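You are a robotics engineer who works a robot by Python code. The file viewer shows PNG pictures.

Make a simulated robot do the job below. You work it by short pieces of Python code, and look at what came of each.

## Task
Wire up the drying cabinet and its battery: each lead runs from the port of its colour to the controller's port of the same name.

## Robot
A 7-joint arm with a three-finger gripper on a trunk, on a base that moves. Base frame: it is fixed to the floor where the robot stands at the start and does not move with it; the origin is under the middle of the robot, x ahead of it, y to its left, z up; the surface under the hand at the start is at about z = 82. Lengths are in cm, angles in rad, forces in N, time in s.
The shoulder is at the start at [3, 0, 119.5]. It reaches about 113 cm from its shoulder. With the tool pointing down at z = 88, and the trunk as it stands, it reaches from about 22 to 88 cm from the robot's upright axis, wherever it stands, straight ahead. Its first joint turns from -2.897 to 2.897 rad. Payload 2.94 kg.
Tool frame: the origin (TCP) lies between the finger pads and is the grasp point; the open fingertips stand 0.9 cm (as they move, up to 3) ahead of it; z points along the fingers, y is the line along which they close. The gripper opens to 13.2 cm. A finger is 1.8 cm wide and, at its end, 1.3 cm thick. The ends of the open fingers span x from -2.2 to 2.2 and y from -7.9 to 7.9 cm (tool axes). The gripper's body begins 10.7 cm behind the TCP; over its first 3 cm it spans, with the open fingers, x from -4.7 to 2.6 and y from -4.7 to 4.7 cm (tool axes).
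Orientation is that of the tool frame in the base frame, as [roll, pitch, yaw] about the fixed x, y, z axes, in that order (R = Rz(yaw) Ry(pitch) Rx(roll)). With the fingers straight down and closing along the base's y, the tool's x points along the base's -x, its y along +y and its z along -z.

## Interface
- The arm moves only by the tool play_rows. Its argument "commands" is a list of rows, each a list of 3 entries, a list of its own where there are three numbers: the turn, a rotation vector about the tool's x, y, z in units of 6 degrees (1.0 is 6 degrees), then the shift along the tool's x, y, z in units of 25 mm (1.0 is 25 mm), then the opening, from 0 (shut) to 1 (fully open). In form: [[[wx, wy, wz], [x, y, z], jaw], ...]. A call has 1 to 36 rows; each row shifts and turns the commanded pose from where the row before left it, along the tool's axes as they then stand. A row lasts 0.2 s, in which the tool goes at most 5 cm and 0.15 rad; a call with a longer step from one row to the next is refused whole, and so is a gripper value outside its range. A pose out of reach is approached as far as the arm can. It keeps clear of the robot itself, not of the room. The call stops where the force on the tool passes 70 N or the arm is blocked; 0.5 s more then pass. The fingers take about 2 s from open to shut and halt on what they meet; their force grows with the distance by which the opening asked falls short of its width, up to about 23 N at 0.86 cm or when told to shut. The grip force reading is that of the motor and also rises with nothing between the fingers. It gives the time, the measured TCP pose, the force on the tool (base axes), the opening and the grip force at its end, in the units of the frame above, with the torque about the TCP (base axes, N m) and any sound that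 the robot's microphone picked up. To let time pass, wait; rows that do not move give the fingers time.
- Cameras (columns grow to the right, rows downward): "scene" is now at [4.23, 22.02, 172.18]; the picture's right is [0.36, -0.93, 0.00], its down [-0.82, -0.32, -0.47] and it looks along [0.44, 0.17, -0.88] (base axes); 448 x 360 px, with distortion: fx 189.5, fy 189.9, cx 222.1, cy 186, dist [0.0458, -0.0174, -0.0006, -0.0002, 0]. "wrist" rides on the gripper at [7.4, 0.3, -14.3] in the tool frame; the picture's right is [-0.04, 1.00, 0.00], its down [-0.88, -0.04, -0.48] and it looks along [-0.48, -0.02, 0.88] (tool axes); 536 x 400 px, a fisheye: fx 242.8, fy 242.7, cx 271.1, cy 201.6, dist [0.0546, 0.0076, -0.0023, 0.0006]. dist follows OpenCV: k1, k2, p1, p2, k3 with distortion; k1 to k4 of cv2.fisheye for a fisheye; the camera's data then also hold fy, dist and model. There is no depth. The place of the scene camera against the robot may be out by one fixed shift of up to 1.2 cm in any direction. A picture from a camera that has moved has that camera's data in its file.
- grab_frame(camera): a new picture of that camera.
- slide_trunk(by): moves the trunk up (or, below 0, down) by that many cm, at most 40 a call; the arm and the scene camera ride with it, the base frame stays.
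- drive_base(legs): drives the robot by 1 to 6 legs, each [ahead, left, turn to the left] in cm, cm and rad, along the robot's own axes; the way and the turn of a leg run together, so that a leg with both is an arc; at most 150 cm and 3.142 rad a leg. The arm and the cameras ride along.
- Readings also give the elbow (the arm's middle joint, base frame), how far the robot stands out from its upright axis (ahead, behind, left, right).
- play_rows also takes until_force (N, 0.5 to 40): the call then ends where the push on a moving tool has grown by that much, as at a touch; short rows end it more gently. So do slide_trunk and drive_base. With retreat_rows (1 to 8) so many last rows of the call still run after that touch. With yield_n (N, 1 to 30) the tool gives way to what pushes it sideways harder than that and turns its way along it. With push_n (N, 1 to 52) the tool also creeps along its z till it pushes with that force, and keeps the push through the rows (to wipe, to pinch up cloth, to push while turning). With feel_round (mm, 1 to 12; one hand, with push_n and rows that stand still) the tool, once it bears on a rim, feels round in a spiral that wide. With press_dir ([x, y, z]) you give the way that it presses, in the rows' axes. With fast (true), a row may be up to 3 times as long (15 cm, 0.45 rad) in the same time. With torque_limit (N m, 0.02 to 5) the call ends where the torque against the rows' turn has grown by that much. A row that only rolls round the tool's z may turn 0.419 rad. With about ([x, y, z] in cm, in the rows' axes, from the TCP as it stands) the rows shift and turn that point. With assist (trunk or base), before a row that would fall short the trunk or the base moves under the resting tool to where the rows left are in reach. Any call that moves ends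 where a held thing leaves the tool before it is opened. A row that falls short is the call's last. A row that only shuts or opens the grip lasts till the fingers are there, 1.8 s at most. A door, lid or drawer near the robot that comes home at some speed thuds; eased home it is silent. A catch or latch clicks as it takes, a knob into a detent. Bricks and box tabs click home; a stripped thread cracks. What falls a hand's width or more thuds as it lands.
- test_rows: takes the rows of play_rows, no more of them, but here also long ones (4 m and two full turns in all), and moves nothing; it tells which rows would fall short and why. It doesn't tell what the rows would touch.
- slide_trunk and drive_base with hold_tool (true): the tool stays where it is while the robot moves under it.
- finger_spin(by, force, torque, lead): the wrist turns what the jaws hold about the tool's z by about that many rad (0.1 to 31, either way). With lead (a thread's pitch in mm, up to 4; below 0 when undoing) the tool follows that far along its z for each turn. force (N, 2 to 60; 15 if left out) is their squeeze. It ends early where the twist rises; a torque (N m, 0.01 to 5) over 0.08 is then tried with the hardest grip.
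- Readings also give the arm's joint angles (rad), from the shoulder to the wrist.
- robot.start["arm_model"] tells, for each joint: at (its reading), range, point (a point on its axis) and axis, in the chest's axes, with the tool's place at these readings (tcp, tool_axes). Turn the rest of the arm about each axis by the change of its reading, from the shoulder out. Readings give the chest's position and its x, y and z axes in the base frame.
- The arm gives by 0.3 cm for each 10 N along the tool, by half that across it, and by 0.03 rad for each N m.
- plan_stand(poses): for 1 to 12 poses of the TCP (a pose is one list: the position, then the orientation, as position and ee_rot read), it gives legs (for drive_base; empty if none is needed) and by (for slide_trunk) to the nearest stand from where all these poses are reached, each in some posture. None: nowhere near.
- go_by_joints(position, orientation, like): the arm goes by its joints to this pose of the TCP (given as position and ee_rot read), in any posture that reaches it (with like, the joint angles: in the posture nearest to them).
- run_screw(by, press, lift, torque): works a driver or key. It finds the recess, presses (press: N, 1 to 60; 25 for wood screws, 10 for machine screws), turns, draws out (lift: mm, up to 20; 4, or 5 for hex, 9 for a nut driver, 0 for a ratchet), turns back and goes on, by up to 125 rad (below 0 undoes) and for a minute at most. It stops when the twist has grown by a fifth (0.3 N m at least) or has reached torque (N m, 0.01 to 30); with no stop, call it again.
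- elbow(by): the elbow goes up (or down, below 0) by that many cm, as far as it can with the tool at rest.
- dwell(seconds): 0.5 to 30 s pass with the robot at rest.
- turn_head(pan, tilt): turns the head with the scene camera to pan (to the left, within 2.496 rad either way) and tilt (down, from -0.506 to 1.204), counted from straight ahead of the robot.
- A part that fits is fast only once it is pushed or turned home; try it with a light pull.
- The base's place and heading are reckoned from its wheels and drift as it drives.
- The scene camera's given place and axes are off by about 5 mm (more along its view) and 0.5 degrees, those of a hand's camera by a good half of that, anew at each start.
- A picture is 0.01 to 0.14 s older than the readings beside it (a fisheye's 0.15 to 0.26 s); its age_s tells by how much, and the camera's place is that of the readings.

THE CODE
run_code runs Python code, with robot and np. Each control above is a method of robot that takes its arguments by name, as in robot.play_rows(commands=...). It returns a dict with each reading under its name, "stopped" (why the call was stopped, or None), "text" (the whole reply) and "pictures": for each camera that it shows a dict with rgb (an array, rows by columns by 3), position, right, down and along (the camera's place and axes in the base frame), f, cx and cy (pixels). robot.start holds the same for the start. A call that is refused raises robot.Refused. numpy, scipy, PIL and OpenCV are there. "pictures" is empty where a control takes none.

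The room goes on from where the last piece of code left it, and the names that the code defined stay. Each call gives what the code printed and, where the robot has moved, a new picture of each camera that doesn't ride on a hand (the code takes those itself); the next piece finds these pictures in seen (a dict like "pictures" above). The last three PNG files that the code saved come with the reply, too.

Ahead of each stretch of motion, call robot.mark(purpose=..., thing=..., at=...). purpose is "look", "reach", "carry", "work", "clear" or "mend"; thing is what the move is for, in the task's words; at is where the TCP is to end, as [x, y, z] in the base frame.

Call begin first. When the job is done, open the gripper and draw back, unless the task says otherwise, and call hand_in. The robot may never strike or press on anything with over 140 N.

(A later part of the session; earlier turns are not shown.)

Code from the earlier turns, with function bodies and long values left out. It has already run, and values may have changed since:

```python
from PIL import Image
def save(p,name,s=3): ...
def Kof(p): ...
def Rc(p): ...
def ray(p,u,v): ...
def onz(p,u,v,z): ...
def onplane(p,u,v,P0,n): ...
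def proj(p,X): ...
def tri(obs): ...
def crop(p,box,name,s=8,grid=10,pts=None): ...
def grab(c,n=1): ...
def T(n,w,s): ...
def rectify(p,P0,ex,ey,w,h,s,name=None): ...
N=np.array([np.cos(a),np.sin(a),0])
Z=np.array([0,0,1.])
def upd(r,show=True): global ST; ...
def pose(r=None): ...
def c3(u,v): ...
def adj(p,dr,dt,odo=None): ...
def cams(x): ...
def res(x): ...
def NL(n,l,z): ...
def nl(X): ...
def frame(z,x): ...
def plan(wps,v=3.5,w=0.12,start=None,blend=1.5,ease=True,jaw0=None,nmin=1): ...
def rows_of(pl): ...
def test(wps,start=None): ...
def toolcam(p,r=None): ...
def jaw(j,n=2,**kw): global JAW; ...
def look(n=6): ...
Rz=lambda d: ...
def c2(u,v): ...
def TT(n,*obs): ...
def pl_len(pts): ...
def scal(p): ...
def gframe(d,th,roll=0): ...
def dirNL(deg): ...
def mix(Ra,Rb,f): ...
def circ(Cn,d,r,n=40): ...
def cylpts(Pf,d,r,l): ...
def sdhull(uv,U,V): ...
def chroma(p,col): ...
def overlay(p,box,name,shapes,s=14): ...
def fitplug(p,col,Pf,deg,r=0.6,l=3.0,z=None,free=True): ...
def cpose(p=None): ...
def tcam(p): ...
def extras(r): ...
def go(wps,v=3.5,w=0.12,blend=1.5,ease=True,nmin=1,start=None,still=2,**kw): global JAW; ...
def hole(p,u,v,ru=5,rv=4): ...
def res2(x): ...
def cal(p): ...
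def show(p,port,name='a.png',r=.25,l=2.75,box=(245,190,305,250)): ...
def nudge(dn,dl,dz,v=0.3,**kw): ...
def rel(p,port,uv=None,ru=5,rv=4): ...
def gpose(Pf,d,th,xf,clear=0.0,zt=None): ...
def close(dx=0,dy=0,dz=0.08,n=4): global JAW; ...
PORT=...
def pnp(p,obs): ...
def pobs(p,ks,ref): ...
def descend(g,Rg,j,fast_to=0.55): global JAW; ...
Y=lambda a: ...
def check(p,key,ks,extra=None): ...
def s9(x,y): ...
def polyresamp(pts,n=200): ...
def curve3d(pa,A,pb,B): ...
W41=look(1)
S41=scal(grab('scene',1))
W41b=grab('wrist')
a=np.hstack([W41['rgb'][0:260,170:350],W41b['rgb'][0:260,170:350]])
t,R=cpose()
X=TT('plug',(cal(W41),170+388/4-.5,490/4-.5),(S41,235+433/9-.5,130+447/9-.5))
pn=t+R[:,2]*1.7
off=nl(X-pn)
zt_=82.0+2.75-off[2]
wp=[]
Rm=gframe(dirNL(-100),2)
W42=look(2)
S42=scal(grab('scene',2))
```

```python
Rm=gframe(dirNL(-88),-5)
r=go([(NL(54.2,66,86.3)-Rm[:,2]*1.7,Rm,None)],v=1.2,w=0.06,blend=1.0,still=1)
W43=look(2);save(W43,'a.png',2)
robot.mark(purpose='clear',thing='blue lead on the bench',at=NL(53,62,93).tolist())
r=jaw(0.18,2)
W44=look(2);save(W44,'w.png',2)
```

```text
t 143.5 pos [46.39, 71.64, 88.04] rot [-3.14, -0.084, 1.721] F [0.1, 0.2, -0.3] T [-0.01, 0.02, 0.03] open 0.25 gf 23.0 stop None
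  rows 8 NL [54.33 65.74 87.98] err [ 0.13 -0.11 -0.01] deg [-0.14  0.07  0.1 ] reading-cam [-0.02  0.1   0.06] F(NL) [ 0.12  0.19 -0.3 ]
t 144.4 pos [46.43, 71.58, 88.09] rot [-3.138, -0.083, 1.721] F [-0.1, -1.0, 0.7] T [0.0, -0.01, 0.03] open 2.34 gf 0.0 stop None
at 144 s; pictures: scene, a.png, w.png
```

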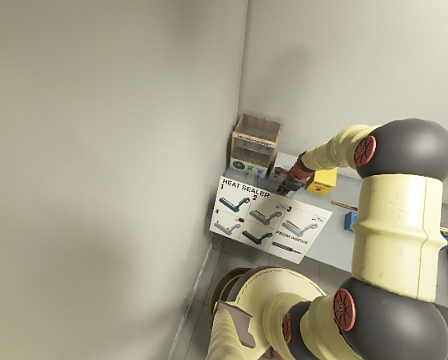

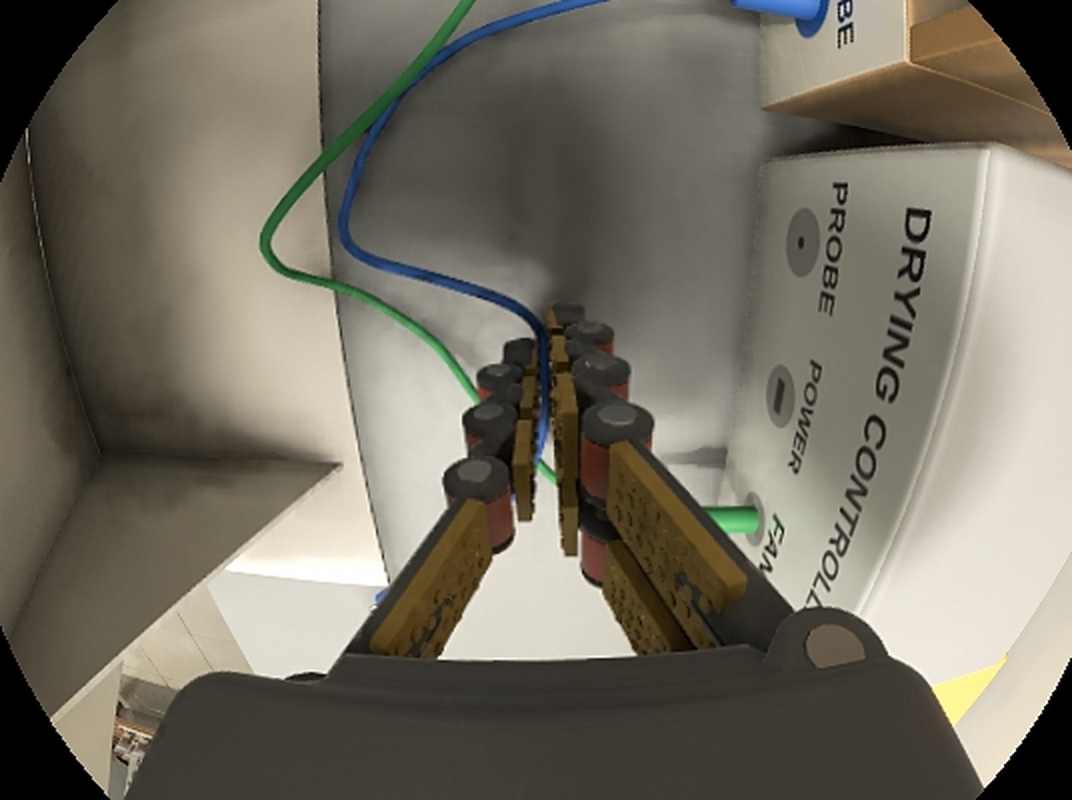

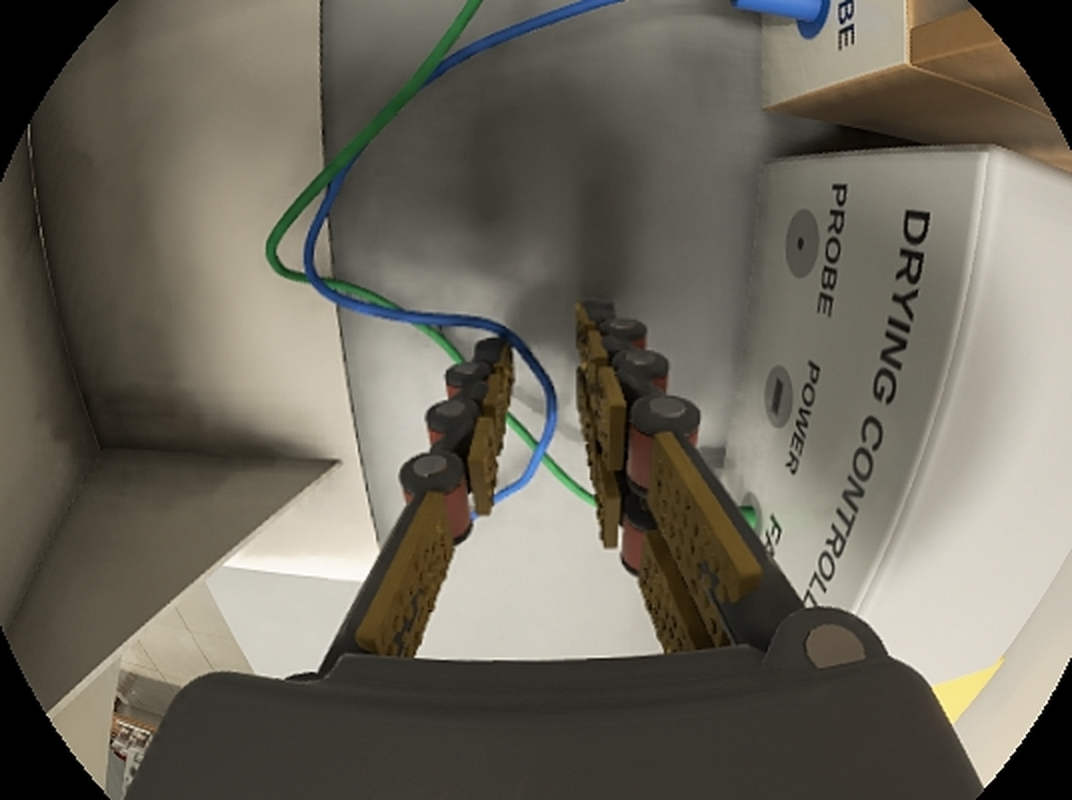

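```python
print(nl(onz(cal(W43),*c2(381,597),82.6)))
t,R=cpose();Rm=gframe(dirNL(-125),4)
robot.mark(purpose='reach',thing='blue lead, second plug',at=NL(47,52,85).tolist())
r=go([(t+NL(0.3,0,6),R,None),(NL(52.5,61,96),mix(R,Rm,.6),None),(NL(50,55.5,93),Rm,None)],v=2.2,w=0.11,blend=0.9,still=3)
W45=look(4);save(W45,'w.png',3)
```

```text
[44.53 50.49 82.6 ]
t 147.5 pos [43.15, 60.91, 93.12] rot [-3.138, 0.069, 1.075] F [0.7, 0.0, 0.6] T [-0.03, 0.02, 0.01] open 2.34 gf 0.1 stop None
  rows 15 NL [49.86 55.33 93.1 ] err [-0.14 -0.17  0.1 ] deg [ 0.17  0.09 -0.01] reading-cam [-0.    0.22  0.02] F(NL) [ 0.31 -0.31  0.26]
   ['mean force: [0.34, -0.27, 0.26]']
at 148 s; pictures: scene, w.png
```

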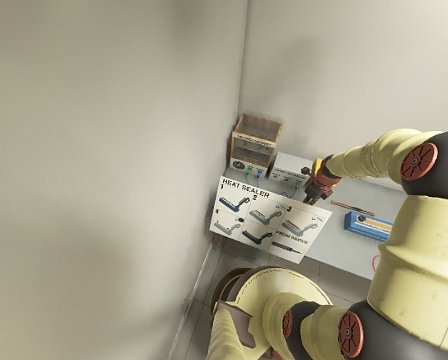

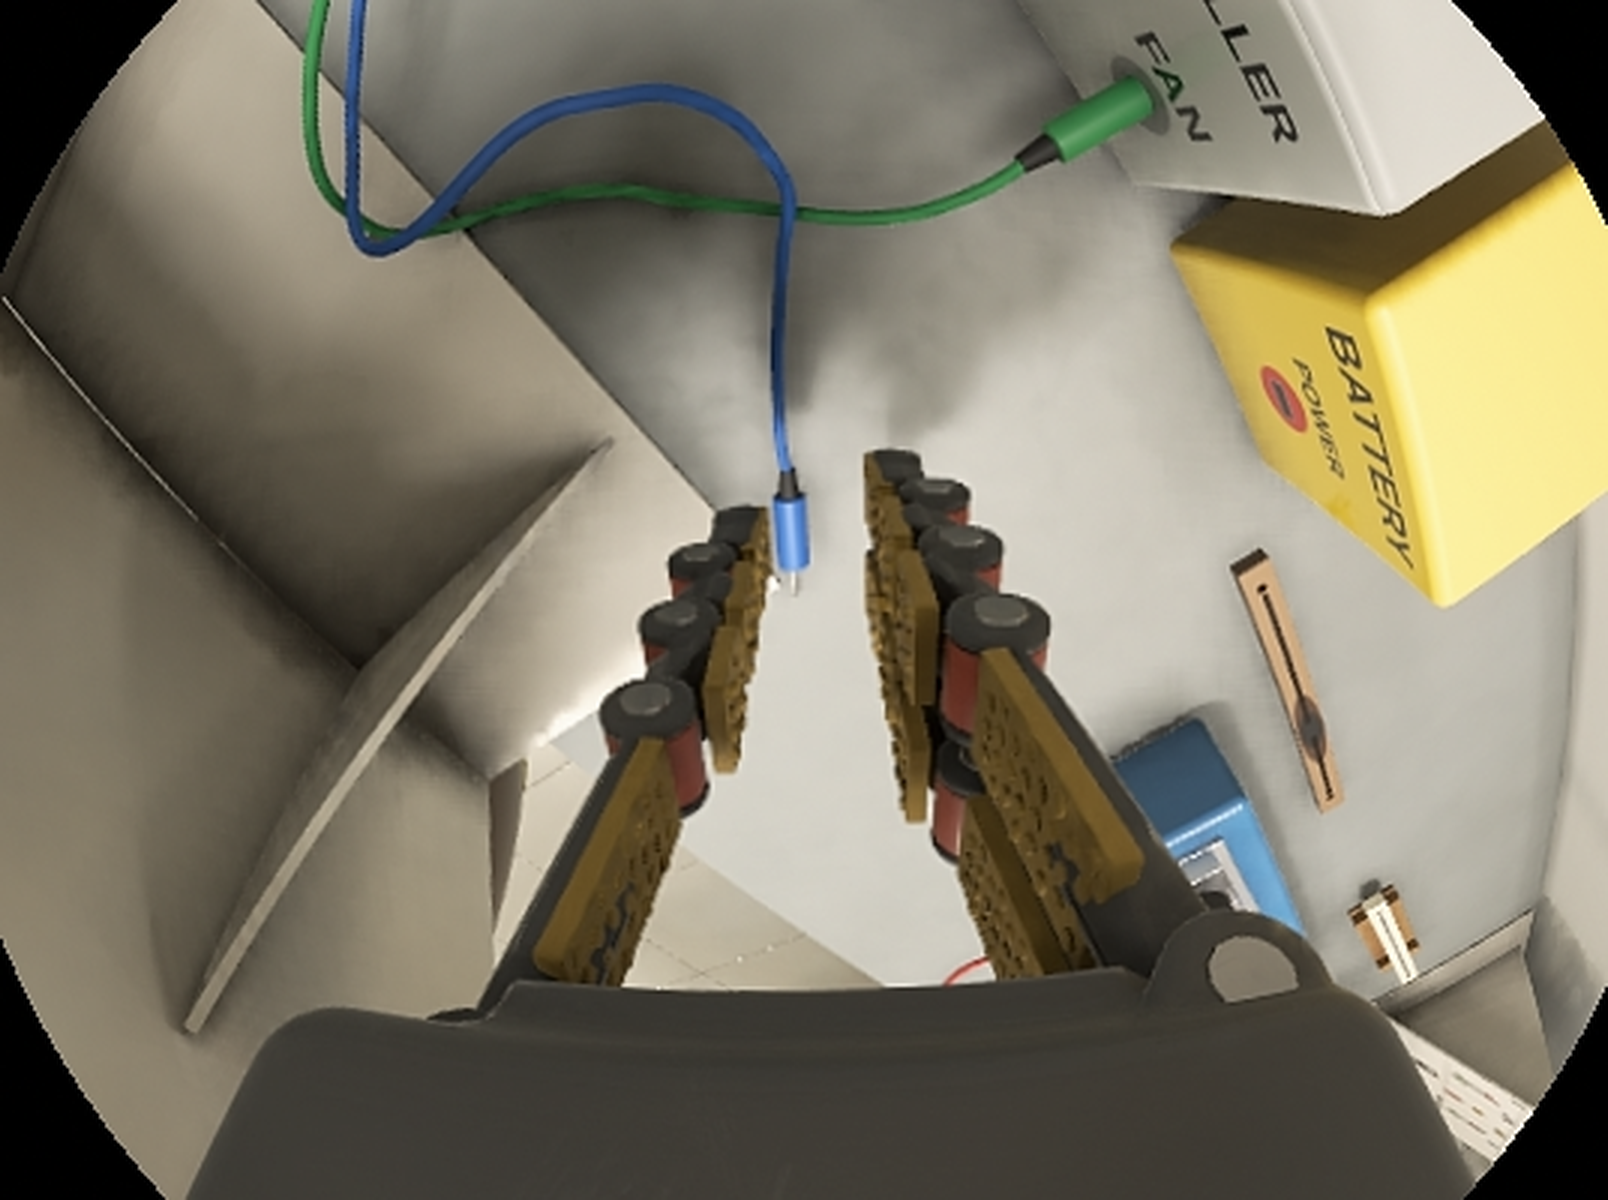

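```python
ZT=81.95;c=cal(W45)
B=fitplug(c,'b',onz(c,264,188,ZT+.6),-125,l=2.5)
fe=[onz(c,*c3(*uv),ZT+.4) for uv in [(480,255),(700,497),(779,583)]];print([nl(x) for x in fe])
g,Rg=gpose(B[0],dirNL(B[1]),5,2.8);print(nl(g))
for P_ in [(-.9,-2.2,2.9),(-.9,-2.0,2.9)]: print(nl(g+Rg@P_))
overlay(c,(230,145,295,210),'a.png',[cylpts(B[0],dirNL(B[1]),.58,2.7),np.array([g+Rg@[x,y,2.9] for x in(-.9,.9) for y in(-.9,-2.2)])],13)
```

```text
plug fit [  46.03   51.72 -124.48    0.61    2.44] rms 0.04671293836354329
[array([45.01, 67.28, 82.35]), array([44.97, 55.85, 82.35]), array([44.97, 51.28, 82.35])]
[47.74 54.22 85.06]
[45.28 54.52 82.25]
[45.44 54.41 82.25]
at 148 s; pictures: a.png
```

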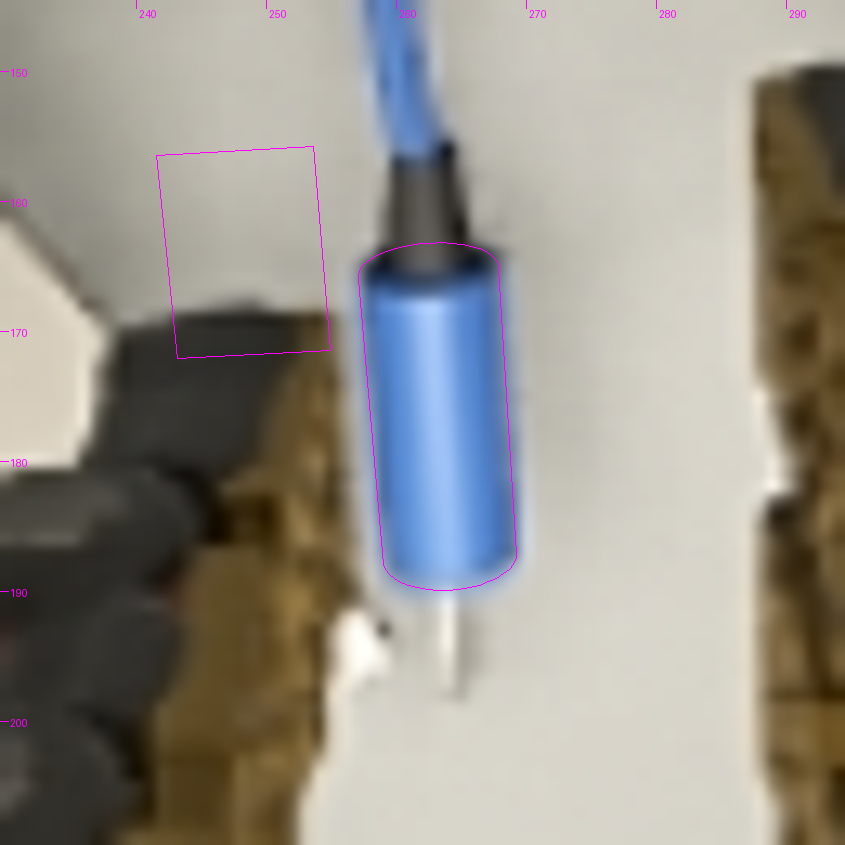

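```python
g,Rg=gpose(B[0],dirNL(B[1]),5,2.75)
robot.mark(purpose='reach',thing='blue lead, second plug',at=g.tolist())
r=go([(g+Z*3.5,Rg,0.145),(g+Z*1.5,Rg,0.145)],v=1.6,blend=0.9,still=3)
W46=look(6);c=cal(W46);t,R=cpose(W46)
B=fitplug(c,'b',B[0],B[1],l=2.5);print(R.T@(B[0]-t))
g,Rg=gpose(B[0],dirNL(B[1]),5,2.75)
overlay(c,(215,135,310,230),'a.png',[cylpts(B[0],dirNL(B[1]),.58,2.7),np.array([g+Rg@[x,y,2.9] for x in(-.9,.9) for y in(-.9,-2.2)])],11)
```

```text
t 149.6 pos [41.16, 59.47, 86.54] rot [3.139, 0.087, 1.078] F [-0.2, -0.5, 0.6] T [0.03, -0.01, -0.01] open 1.85 gf 0.0 stop None
  rows 10 NL [47.72 54.3  86.43] err [ 0.    0.12 -0.13] deg [-0.   -0.13 -0.15] reading-cam [0.01 0.04 0.11] F(NL) [ 0.32  0.18 -0.01]
   ['mean force: [0.3, 0.22, -0.01]']
plug fit [  46.04   51.95 -124.19    0.58    2.33] rms 0.06629459718339252
[-2.54 -0.05  4.11]
at 150 s; pictures: scene, a.png
```

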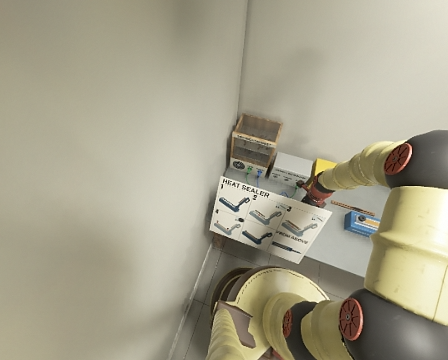

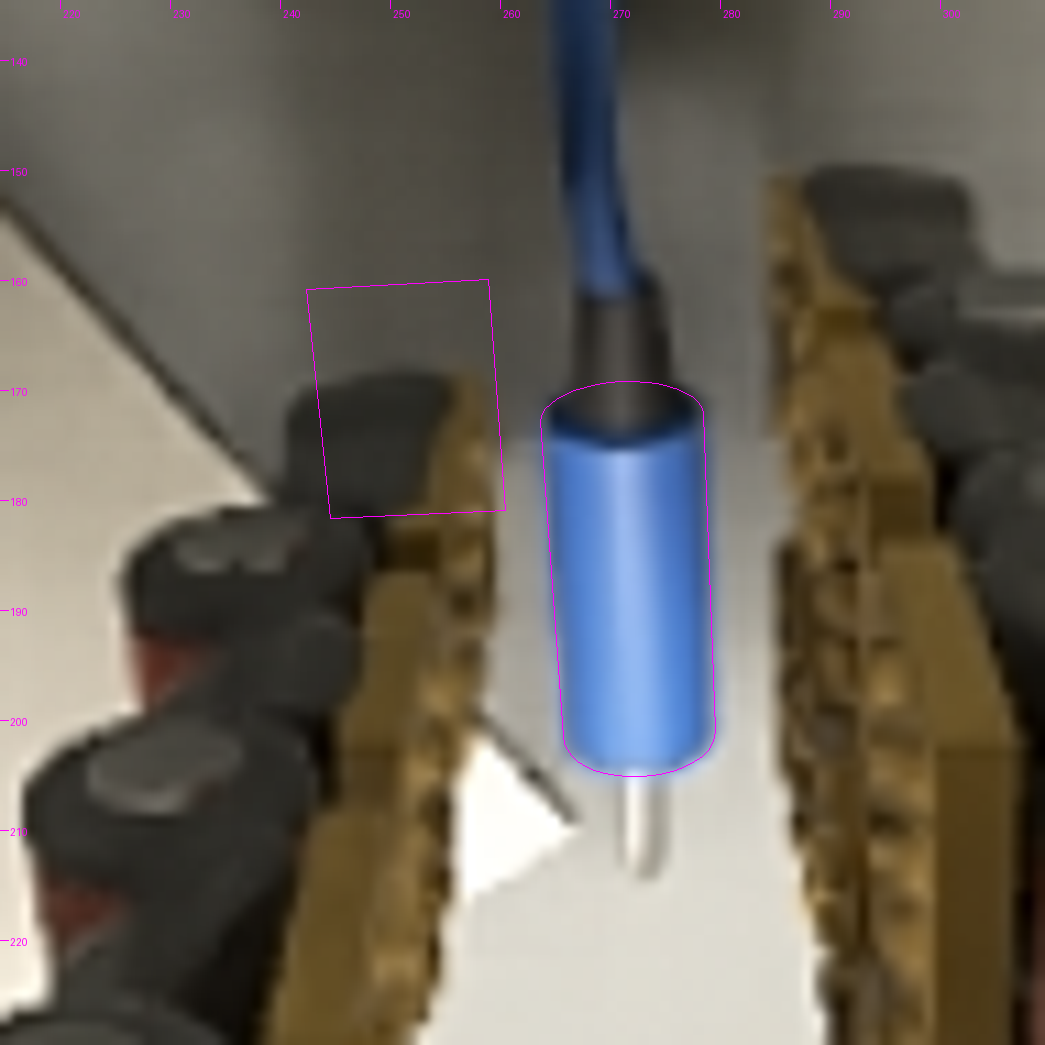

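```python
g=g+Rg[:,1]*0.07
r=go([(g+Z*0.6,R,None),(g-Z*0.6,R,None)],v=0.17,blend=0.5,ease=False,until_force=2.5)
t,R=cpose();zt=(t+R@[2.2,0,2.9])[2];print('table',zt)
if zt<82.15:
    r=close(0,-0.04,0.1)
W47=look(6);c=cal(W47);t,R=cpose(W47)
zt=(t+R@[2.2,0,2.87])[2];print('table',zt)
B=fitplug(c,'b',B[0],B[1],l=2.5,z=zt+.6);print(R.T@(B[0]-t),R.T@dirNL(B[1]))
overlay(c,(235,145,310,235),'a.png',[cylpts(B[0],dirNL(B[1]),.58,2.7),cylpts(B[0]+dirNL(B[1])*1.38,dirNL(B[1]),.175,1.4)],11);save(W47,'w.png',2)
```

```text
t 152.4 pos [41.19, 59.83, 85.18] rot [3.137, 0.087, 1.078] F [-0.3, 0.3, 1.2] T [-0.02, -0.05, -0.03] open 1.85 gf 0.1 stop stopped in row 11: the force on the tool changed by as much as was asked; the commanded pose now lies on the row's line, as far along as the tool got
  rows 14 NL [47.79 54.57 85.05] err [0.01 0.19 0.59] deg [-0.    0.01 -0.07] reading-cam [0.01 0.13 0.13] F(NL) [-0.26  0.33  1.2 ]
table 81.97211027264662
t 153.4 pos [41.29, 59.67, 84.98] rot [3.137, 0.087, 1.078] F [0.3, -1.4, 1.9] T [-0.04, -0.06, 0.0] open 1.19 gf 23.0 stop None
   ['mean force: [0.91, 0.01, 2.75]']
table 81.97869293027219
plug fit [  45.97   51.74 -124.82    0.56    2.27] rms 0.0706501721305065
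[-2.96 -0.04  2.71] [-1.   -0.    0.09]
at 153 s; pictures: scene, a.png, w.png
```

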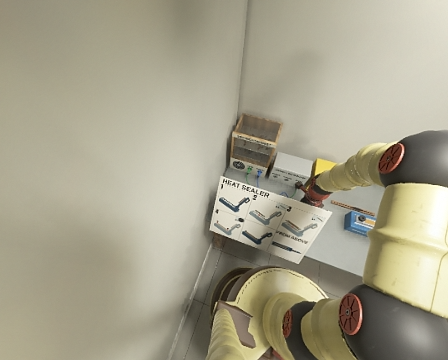

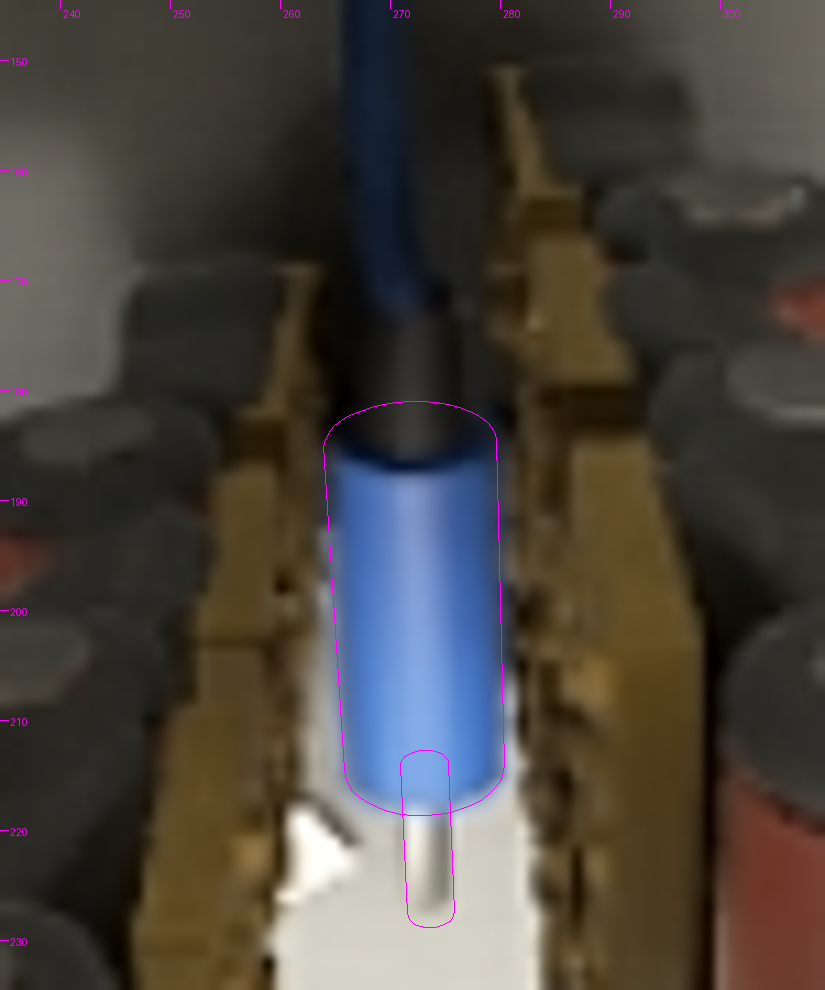

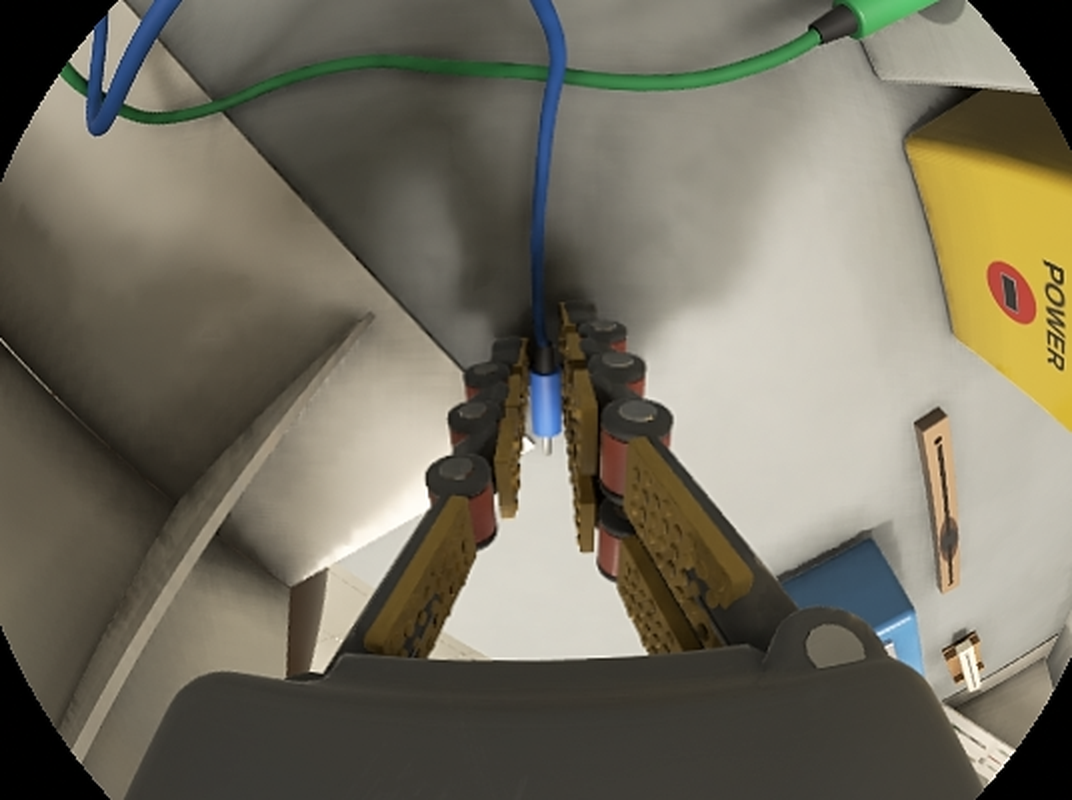

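```python
PF=np.array([-2.9,-0.04,2.71]);PD=np.array([-np.cos(np.radians(5)),0,np.sin(np.radians(5))]);PIN=1.38
Ri=gframe(N,5);port=PORT['cPROBE']+NL(0.04,0,-0.05)
seat=port-Ri@PF;pre=seat-N*(PIN+1.1)
robot.mark(purpose='carry',thing='blue lead, to the controller PROBE port',at=seat.tolist())
wp=[(t+NL(0.5,0.3,3.5),R,None),(NL(53,57,94),mix(R,Ri,.35),None),(NL(56,65,94),mix(R,Ri,.8),None),(NL(56.3,70.7,90),Ri,None),(pre,Ri,None)]
r=go(wp,v=2.5,w=0.12,blend=1.0,still=5)
W48=look(8);save(W48,'w.png',2);Xq=rel(W48,port,ru=4,rv=3);show(W48,Xq,r=.175,box=(245,165,305,250))
```

```text
t 159.1 pos [49.0, 77.25, 88.68] rot [3.14, 0.086, -3.029] F [-0.4, 0.3, 0.1] T [0.02, -0.02, 0.04] open 1.19 gf 22.8 stop None
  rows 28 NL [57.65 71.27 88.7 ] err [-0.01  0.33 -0.12] deg [ 0.07 -0.03 -0.18] reading-cam [-0.09 -0.17 -0.02] F(NL) [-0.02  0.   -0.06]
   ['mean force: [-0.02, 0.0, -0.06]']
hole px [271.3 236.8] port-tip: byN [ 1.11 -0.25 -0.  ] byz [ 0.99 -0.24  0.12] near [ 1.05 -0.25  0.06] port [63.2  70.98 86.32]
at 159 s; pictures: scene, w.png, a.png
```

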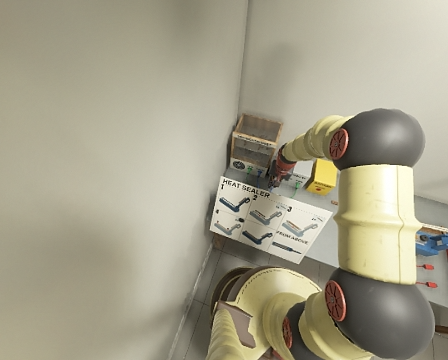

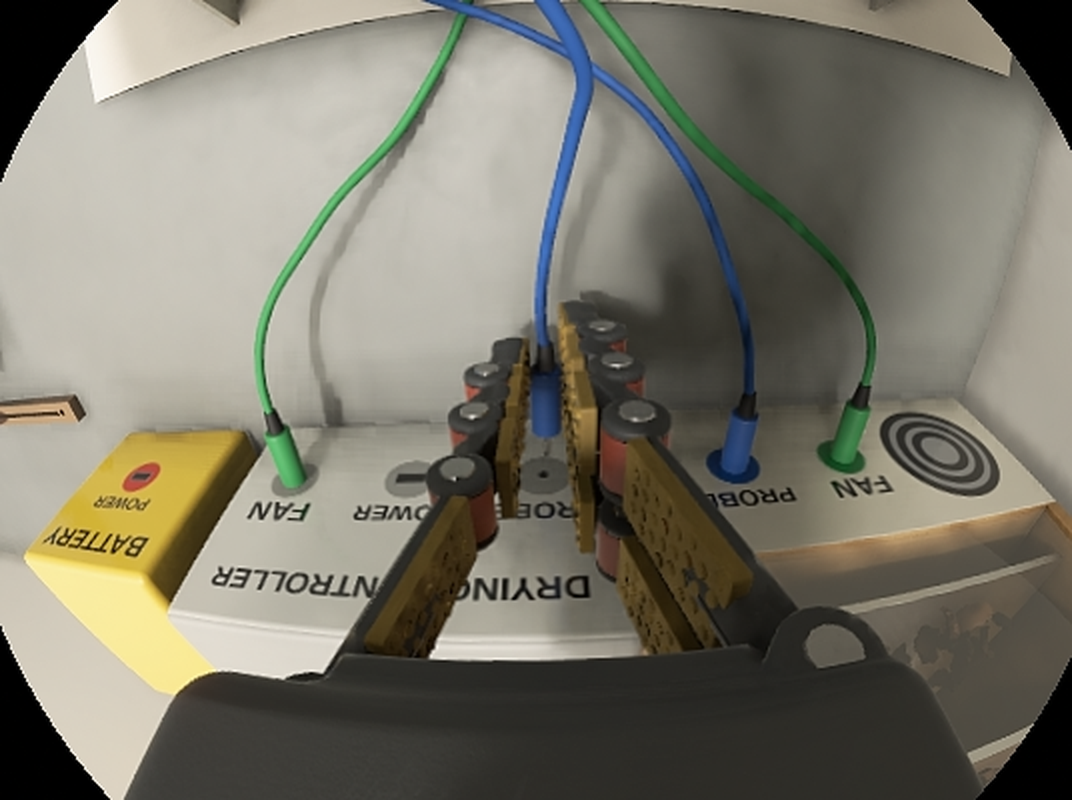

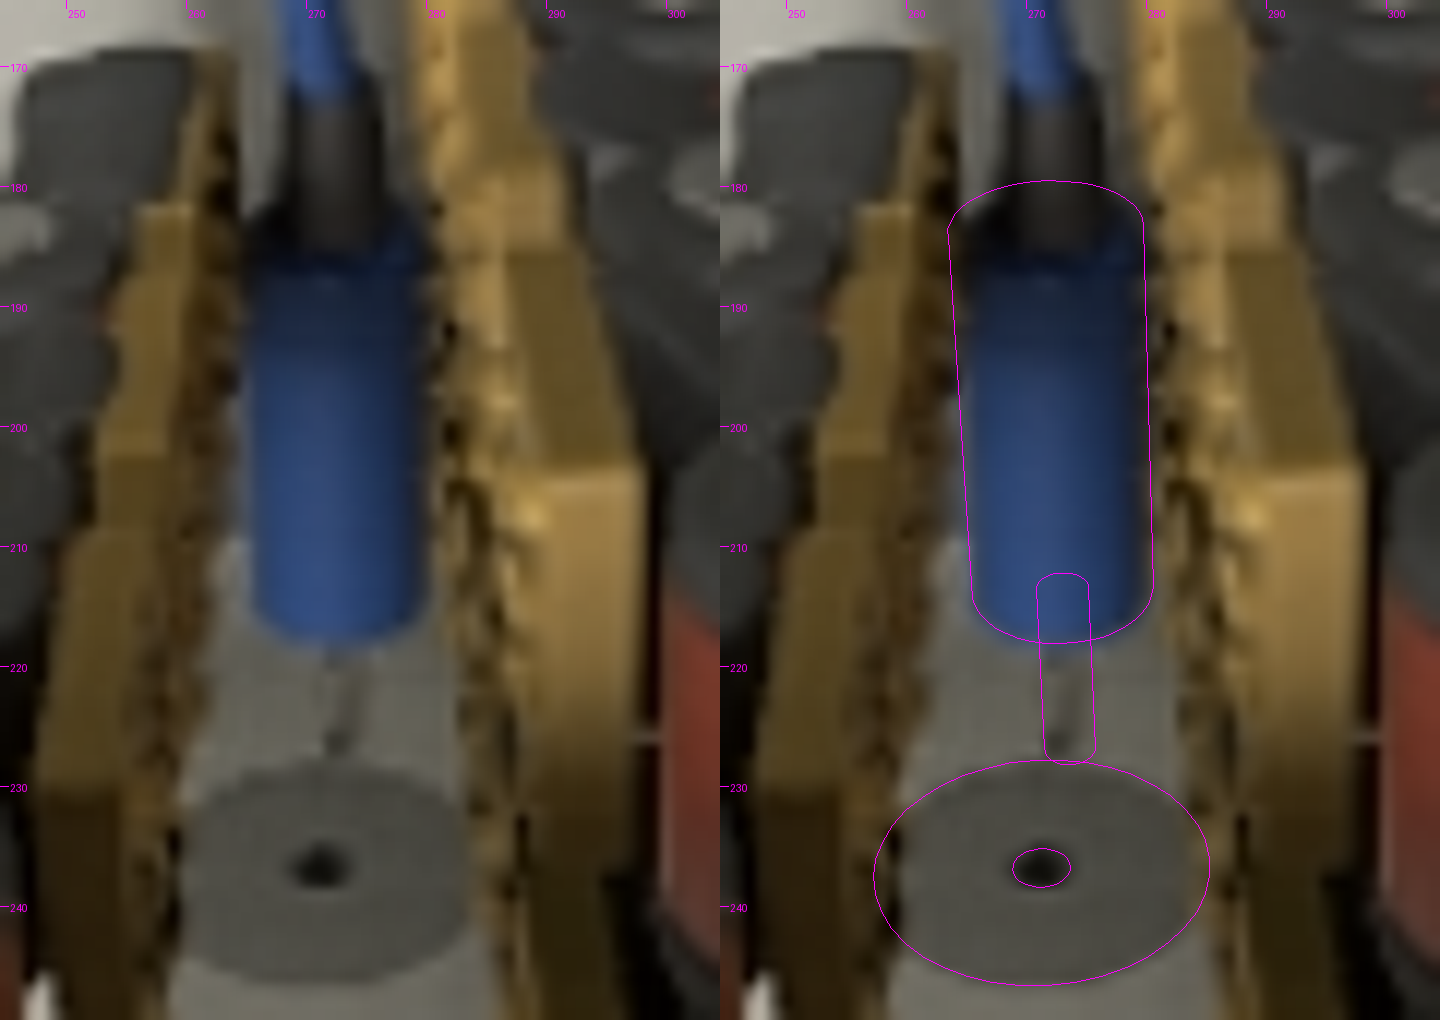

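```python
PF[1]=-0.07
Xq=check(W48,'cPROBE',['cPROBE','red'])
r=nudge(0.85,-0.19,0.0,v=0.25)
W49=look(8);Xq=check(W49,'cPROBE',['cPROBE','red']);show(W49,Xq,r=.175)
```

```text
pnp res [ 0.   0.1 -0.  -0.1]
port [63.21 70.97 86.32] port-tip [ 1.06 -0.22  0.06] port-front [ 2.44 -0.22  0.06]
t 160.4 pos [49.97, 77.08, 88.72] rot [3.14, 0.086, -3.029] F [0.3, 0.3, -0.9] T [0.0, 0.02, -0.01] open 1.19 gf 23.2 stop None
  rows 6 NL [58.44 70.95 88.8 ] err [-0.05 -0.14  0.1 ] deg [ 0.09  0.08 -0.01] reading-cam [ 0.05 -0.12 -0.08] F(NL) [-0.09 -0.15  0.08]
   ['mean force: [-0.07, -0.16, 0.08]']
pnp res [ 0.  0. -0. -0.]
port [63.27 70.94 86.36] port-tip [0.32 0.07 0.01] port-front [1.7  0.07 0.  ]
at 160 s; pictures: scene, a.png
```

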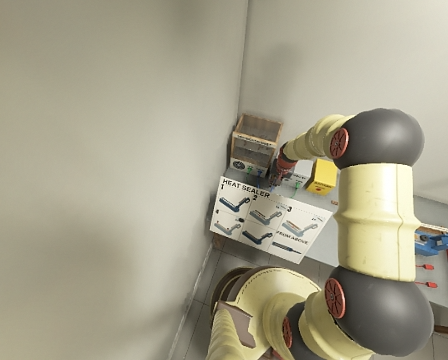

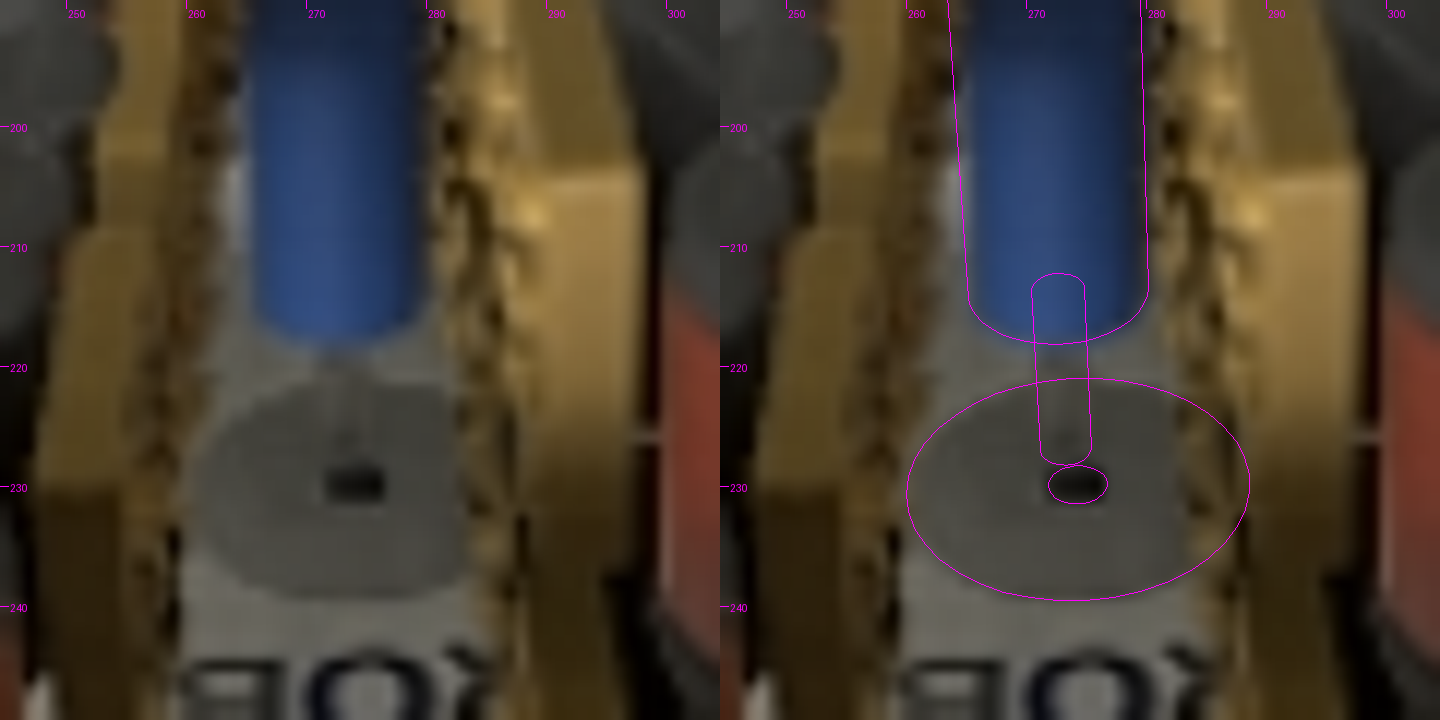

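```python
robot.mark(purpose='work',thing='blue plug into the controller PROBE port',at=seat.tolist())
t,R=cpose()
r=go([(t+NL(0.14,0.05,0),R,None),(t+NL(0.82,0.05,0),R,None)],v=0.14,ease=False,blend=0,until_force=4.5,still=0)
if not r['stopped'] and nl(r['wrist_force'])[0]>-4.2:
    r=nudge(1.35,0,0,v=0.14,until_force=12)
W50=look(8);t,R=cpose(W50);print('front',nl(t+R@PF));show(W50,t+R@PF,r=.175,box=(245,165,305,250))
```

```text
t 162.0 pos [50.18, 77.22, 88.66] rot [3.14, 0.088, -3.029] F [-3.4, -0.3, 3.0] T [0.03, -0.01, 0.02] open 1.19 gf 22.7 stop stopped in row 6: the force on the tool changed by as much as was asked; the commanded pose now lies on the row's line, as far along as the tool got
  rows 6 NL [58.8  70.95 88.76] err [-0.46 -0.05 -0.04] deg [ 0.04 -0.06  0.09] reading-cam [-0.08 -0.01 -0.1 ] F(NL) [-3.41  0.09  3.  ]
front [61.92 70.88 86.31]
at 162 s; pictures: scene, a.png
```

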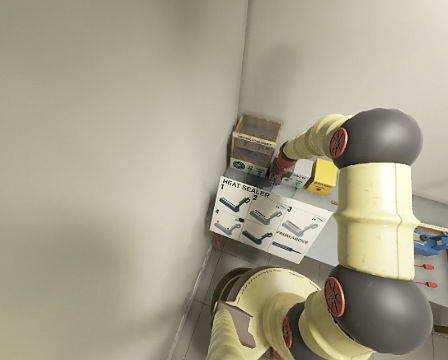

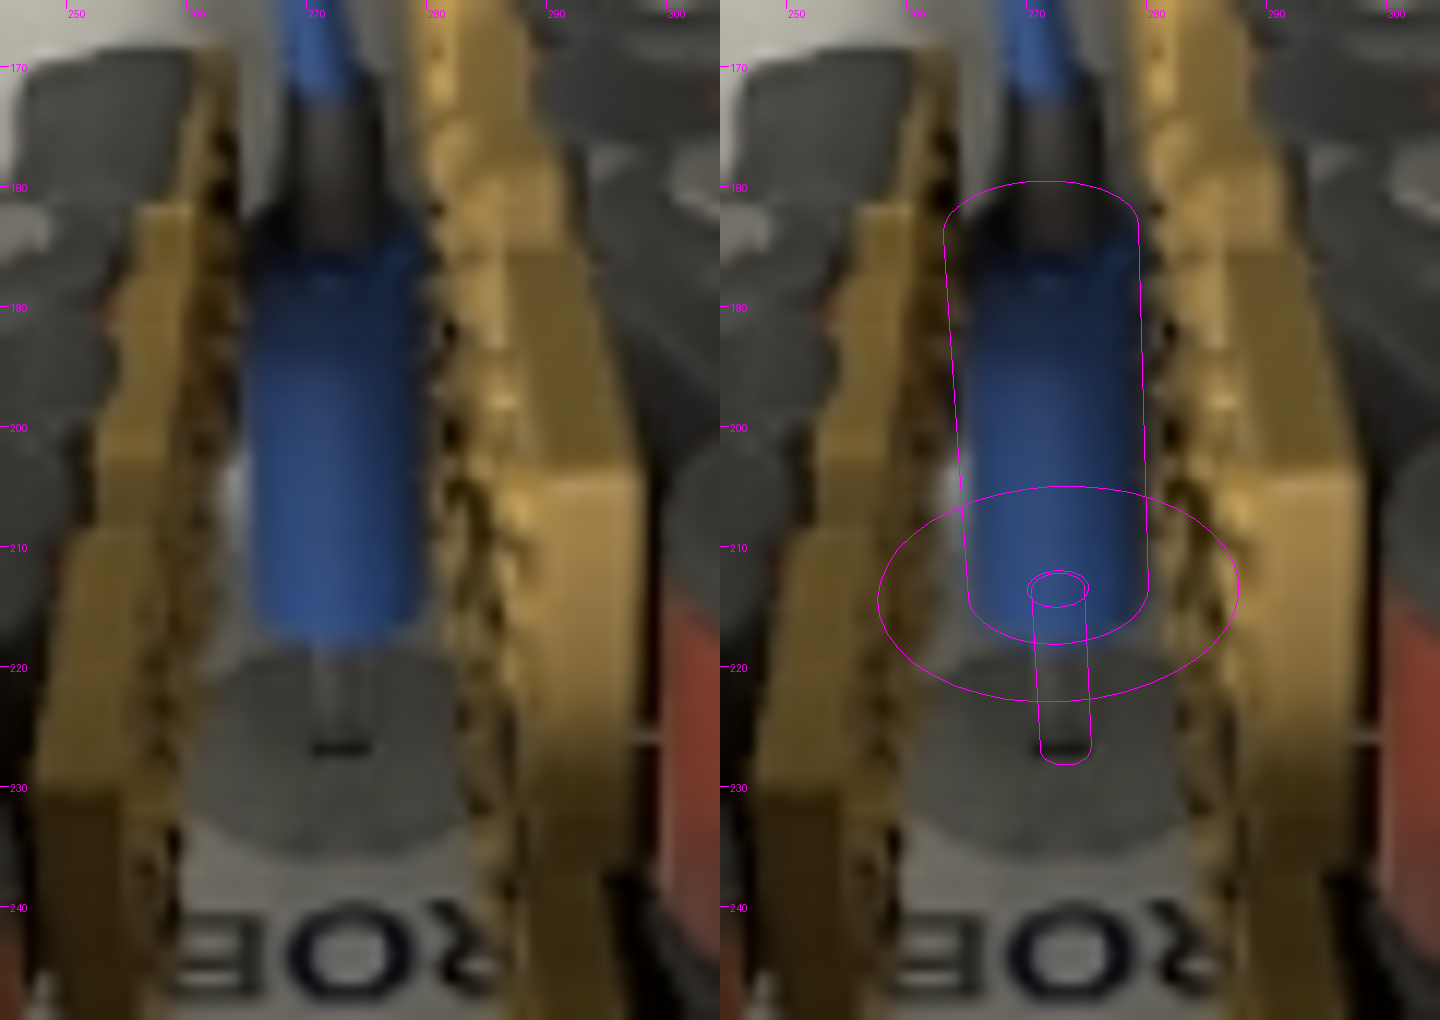

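```python
t,R=cpose()
r=go([(t+NL(0.0,0,0.13),R,None),(t+NL(0.55,0,0.15),R,None)],v=0.14,ease=False,blend=0,until_force=4.5,still=2)
W51=look(8);t,R=cpose(W51);print('front',nl(t+R@PF));show(W51,Xq,r=.175,box=(245,165,305,250))
```

```text
t 163.8 pos [50.78, 77.33, 88.93] rot [3.139, 0.086, -3.023] F [2.5, 1.0, -1.4] T [0.01, -0.01, 0.02] open 1.19 gf 22.7 stop stopped in row 6: the force on the tool changed by as much as was asked; the commanded pose now lies on the row's line, as far along as the tool got
  rows 7 NL [59.34 71.07 88.86] err [-0.01  0.12 -0.06] deg [-0.12  0.04  0.22] reading-cam [-0.01 -0.09  0.07] F(NL) [ 2.6   0.71 -1.4 ]
front [62.46 71.01 86.41]
at 164 s; pictures: scene, a.png
```

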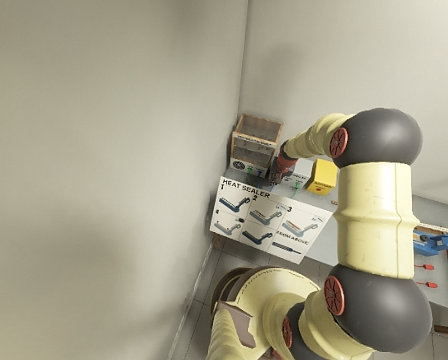

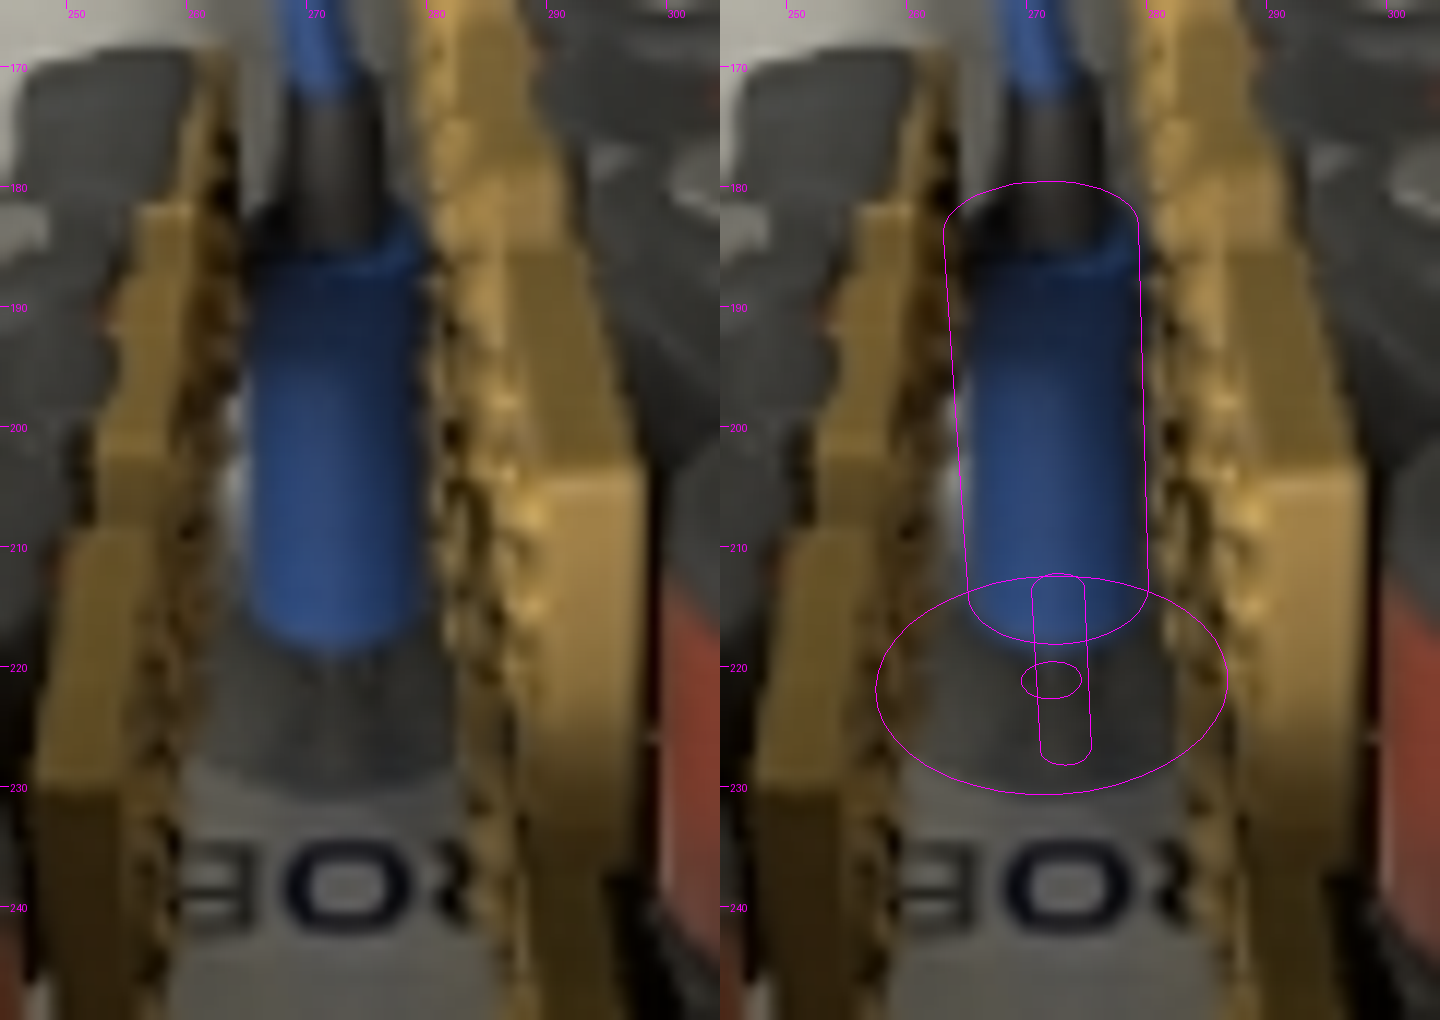

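```python
r=nudge(1.3,0.02,-0.02,v=0.14,until_force=15)
W52=look(8);t,R=cpose(W52);print('front',nl(t+R@PF));show(W52,t+R@PF,r=.175,box=(245,165,305,250))
```

```text
t 166.3 pos [51.5, 77.29, 88.74] rot [-3.141, 0.071, -3.023] F [-11.3, 0.6, 2.0] T [0.01, 0.19, 0.06] open 1.19 gf 22.8 stop None
  rows 12 NL [59.96 70.93 88.79] err [-0.67 -0.17 -0.05] deg [-0.09  0.94  0.15] reading-cam [ 0.08 -0.07 -0.05] F(NL) [-12.11   1.78   3.07]
   ['mean force: [-12.23, 0.38, 3.07]', 'heard: snap']
front [63.05 70.87 86.29]
at 166 s; pictures: scene, a.png
```

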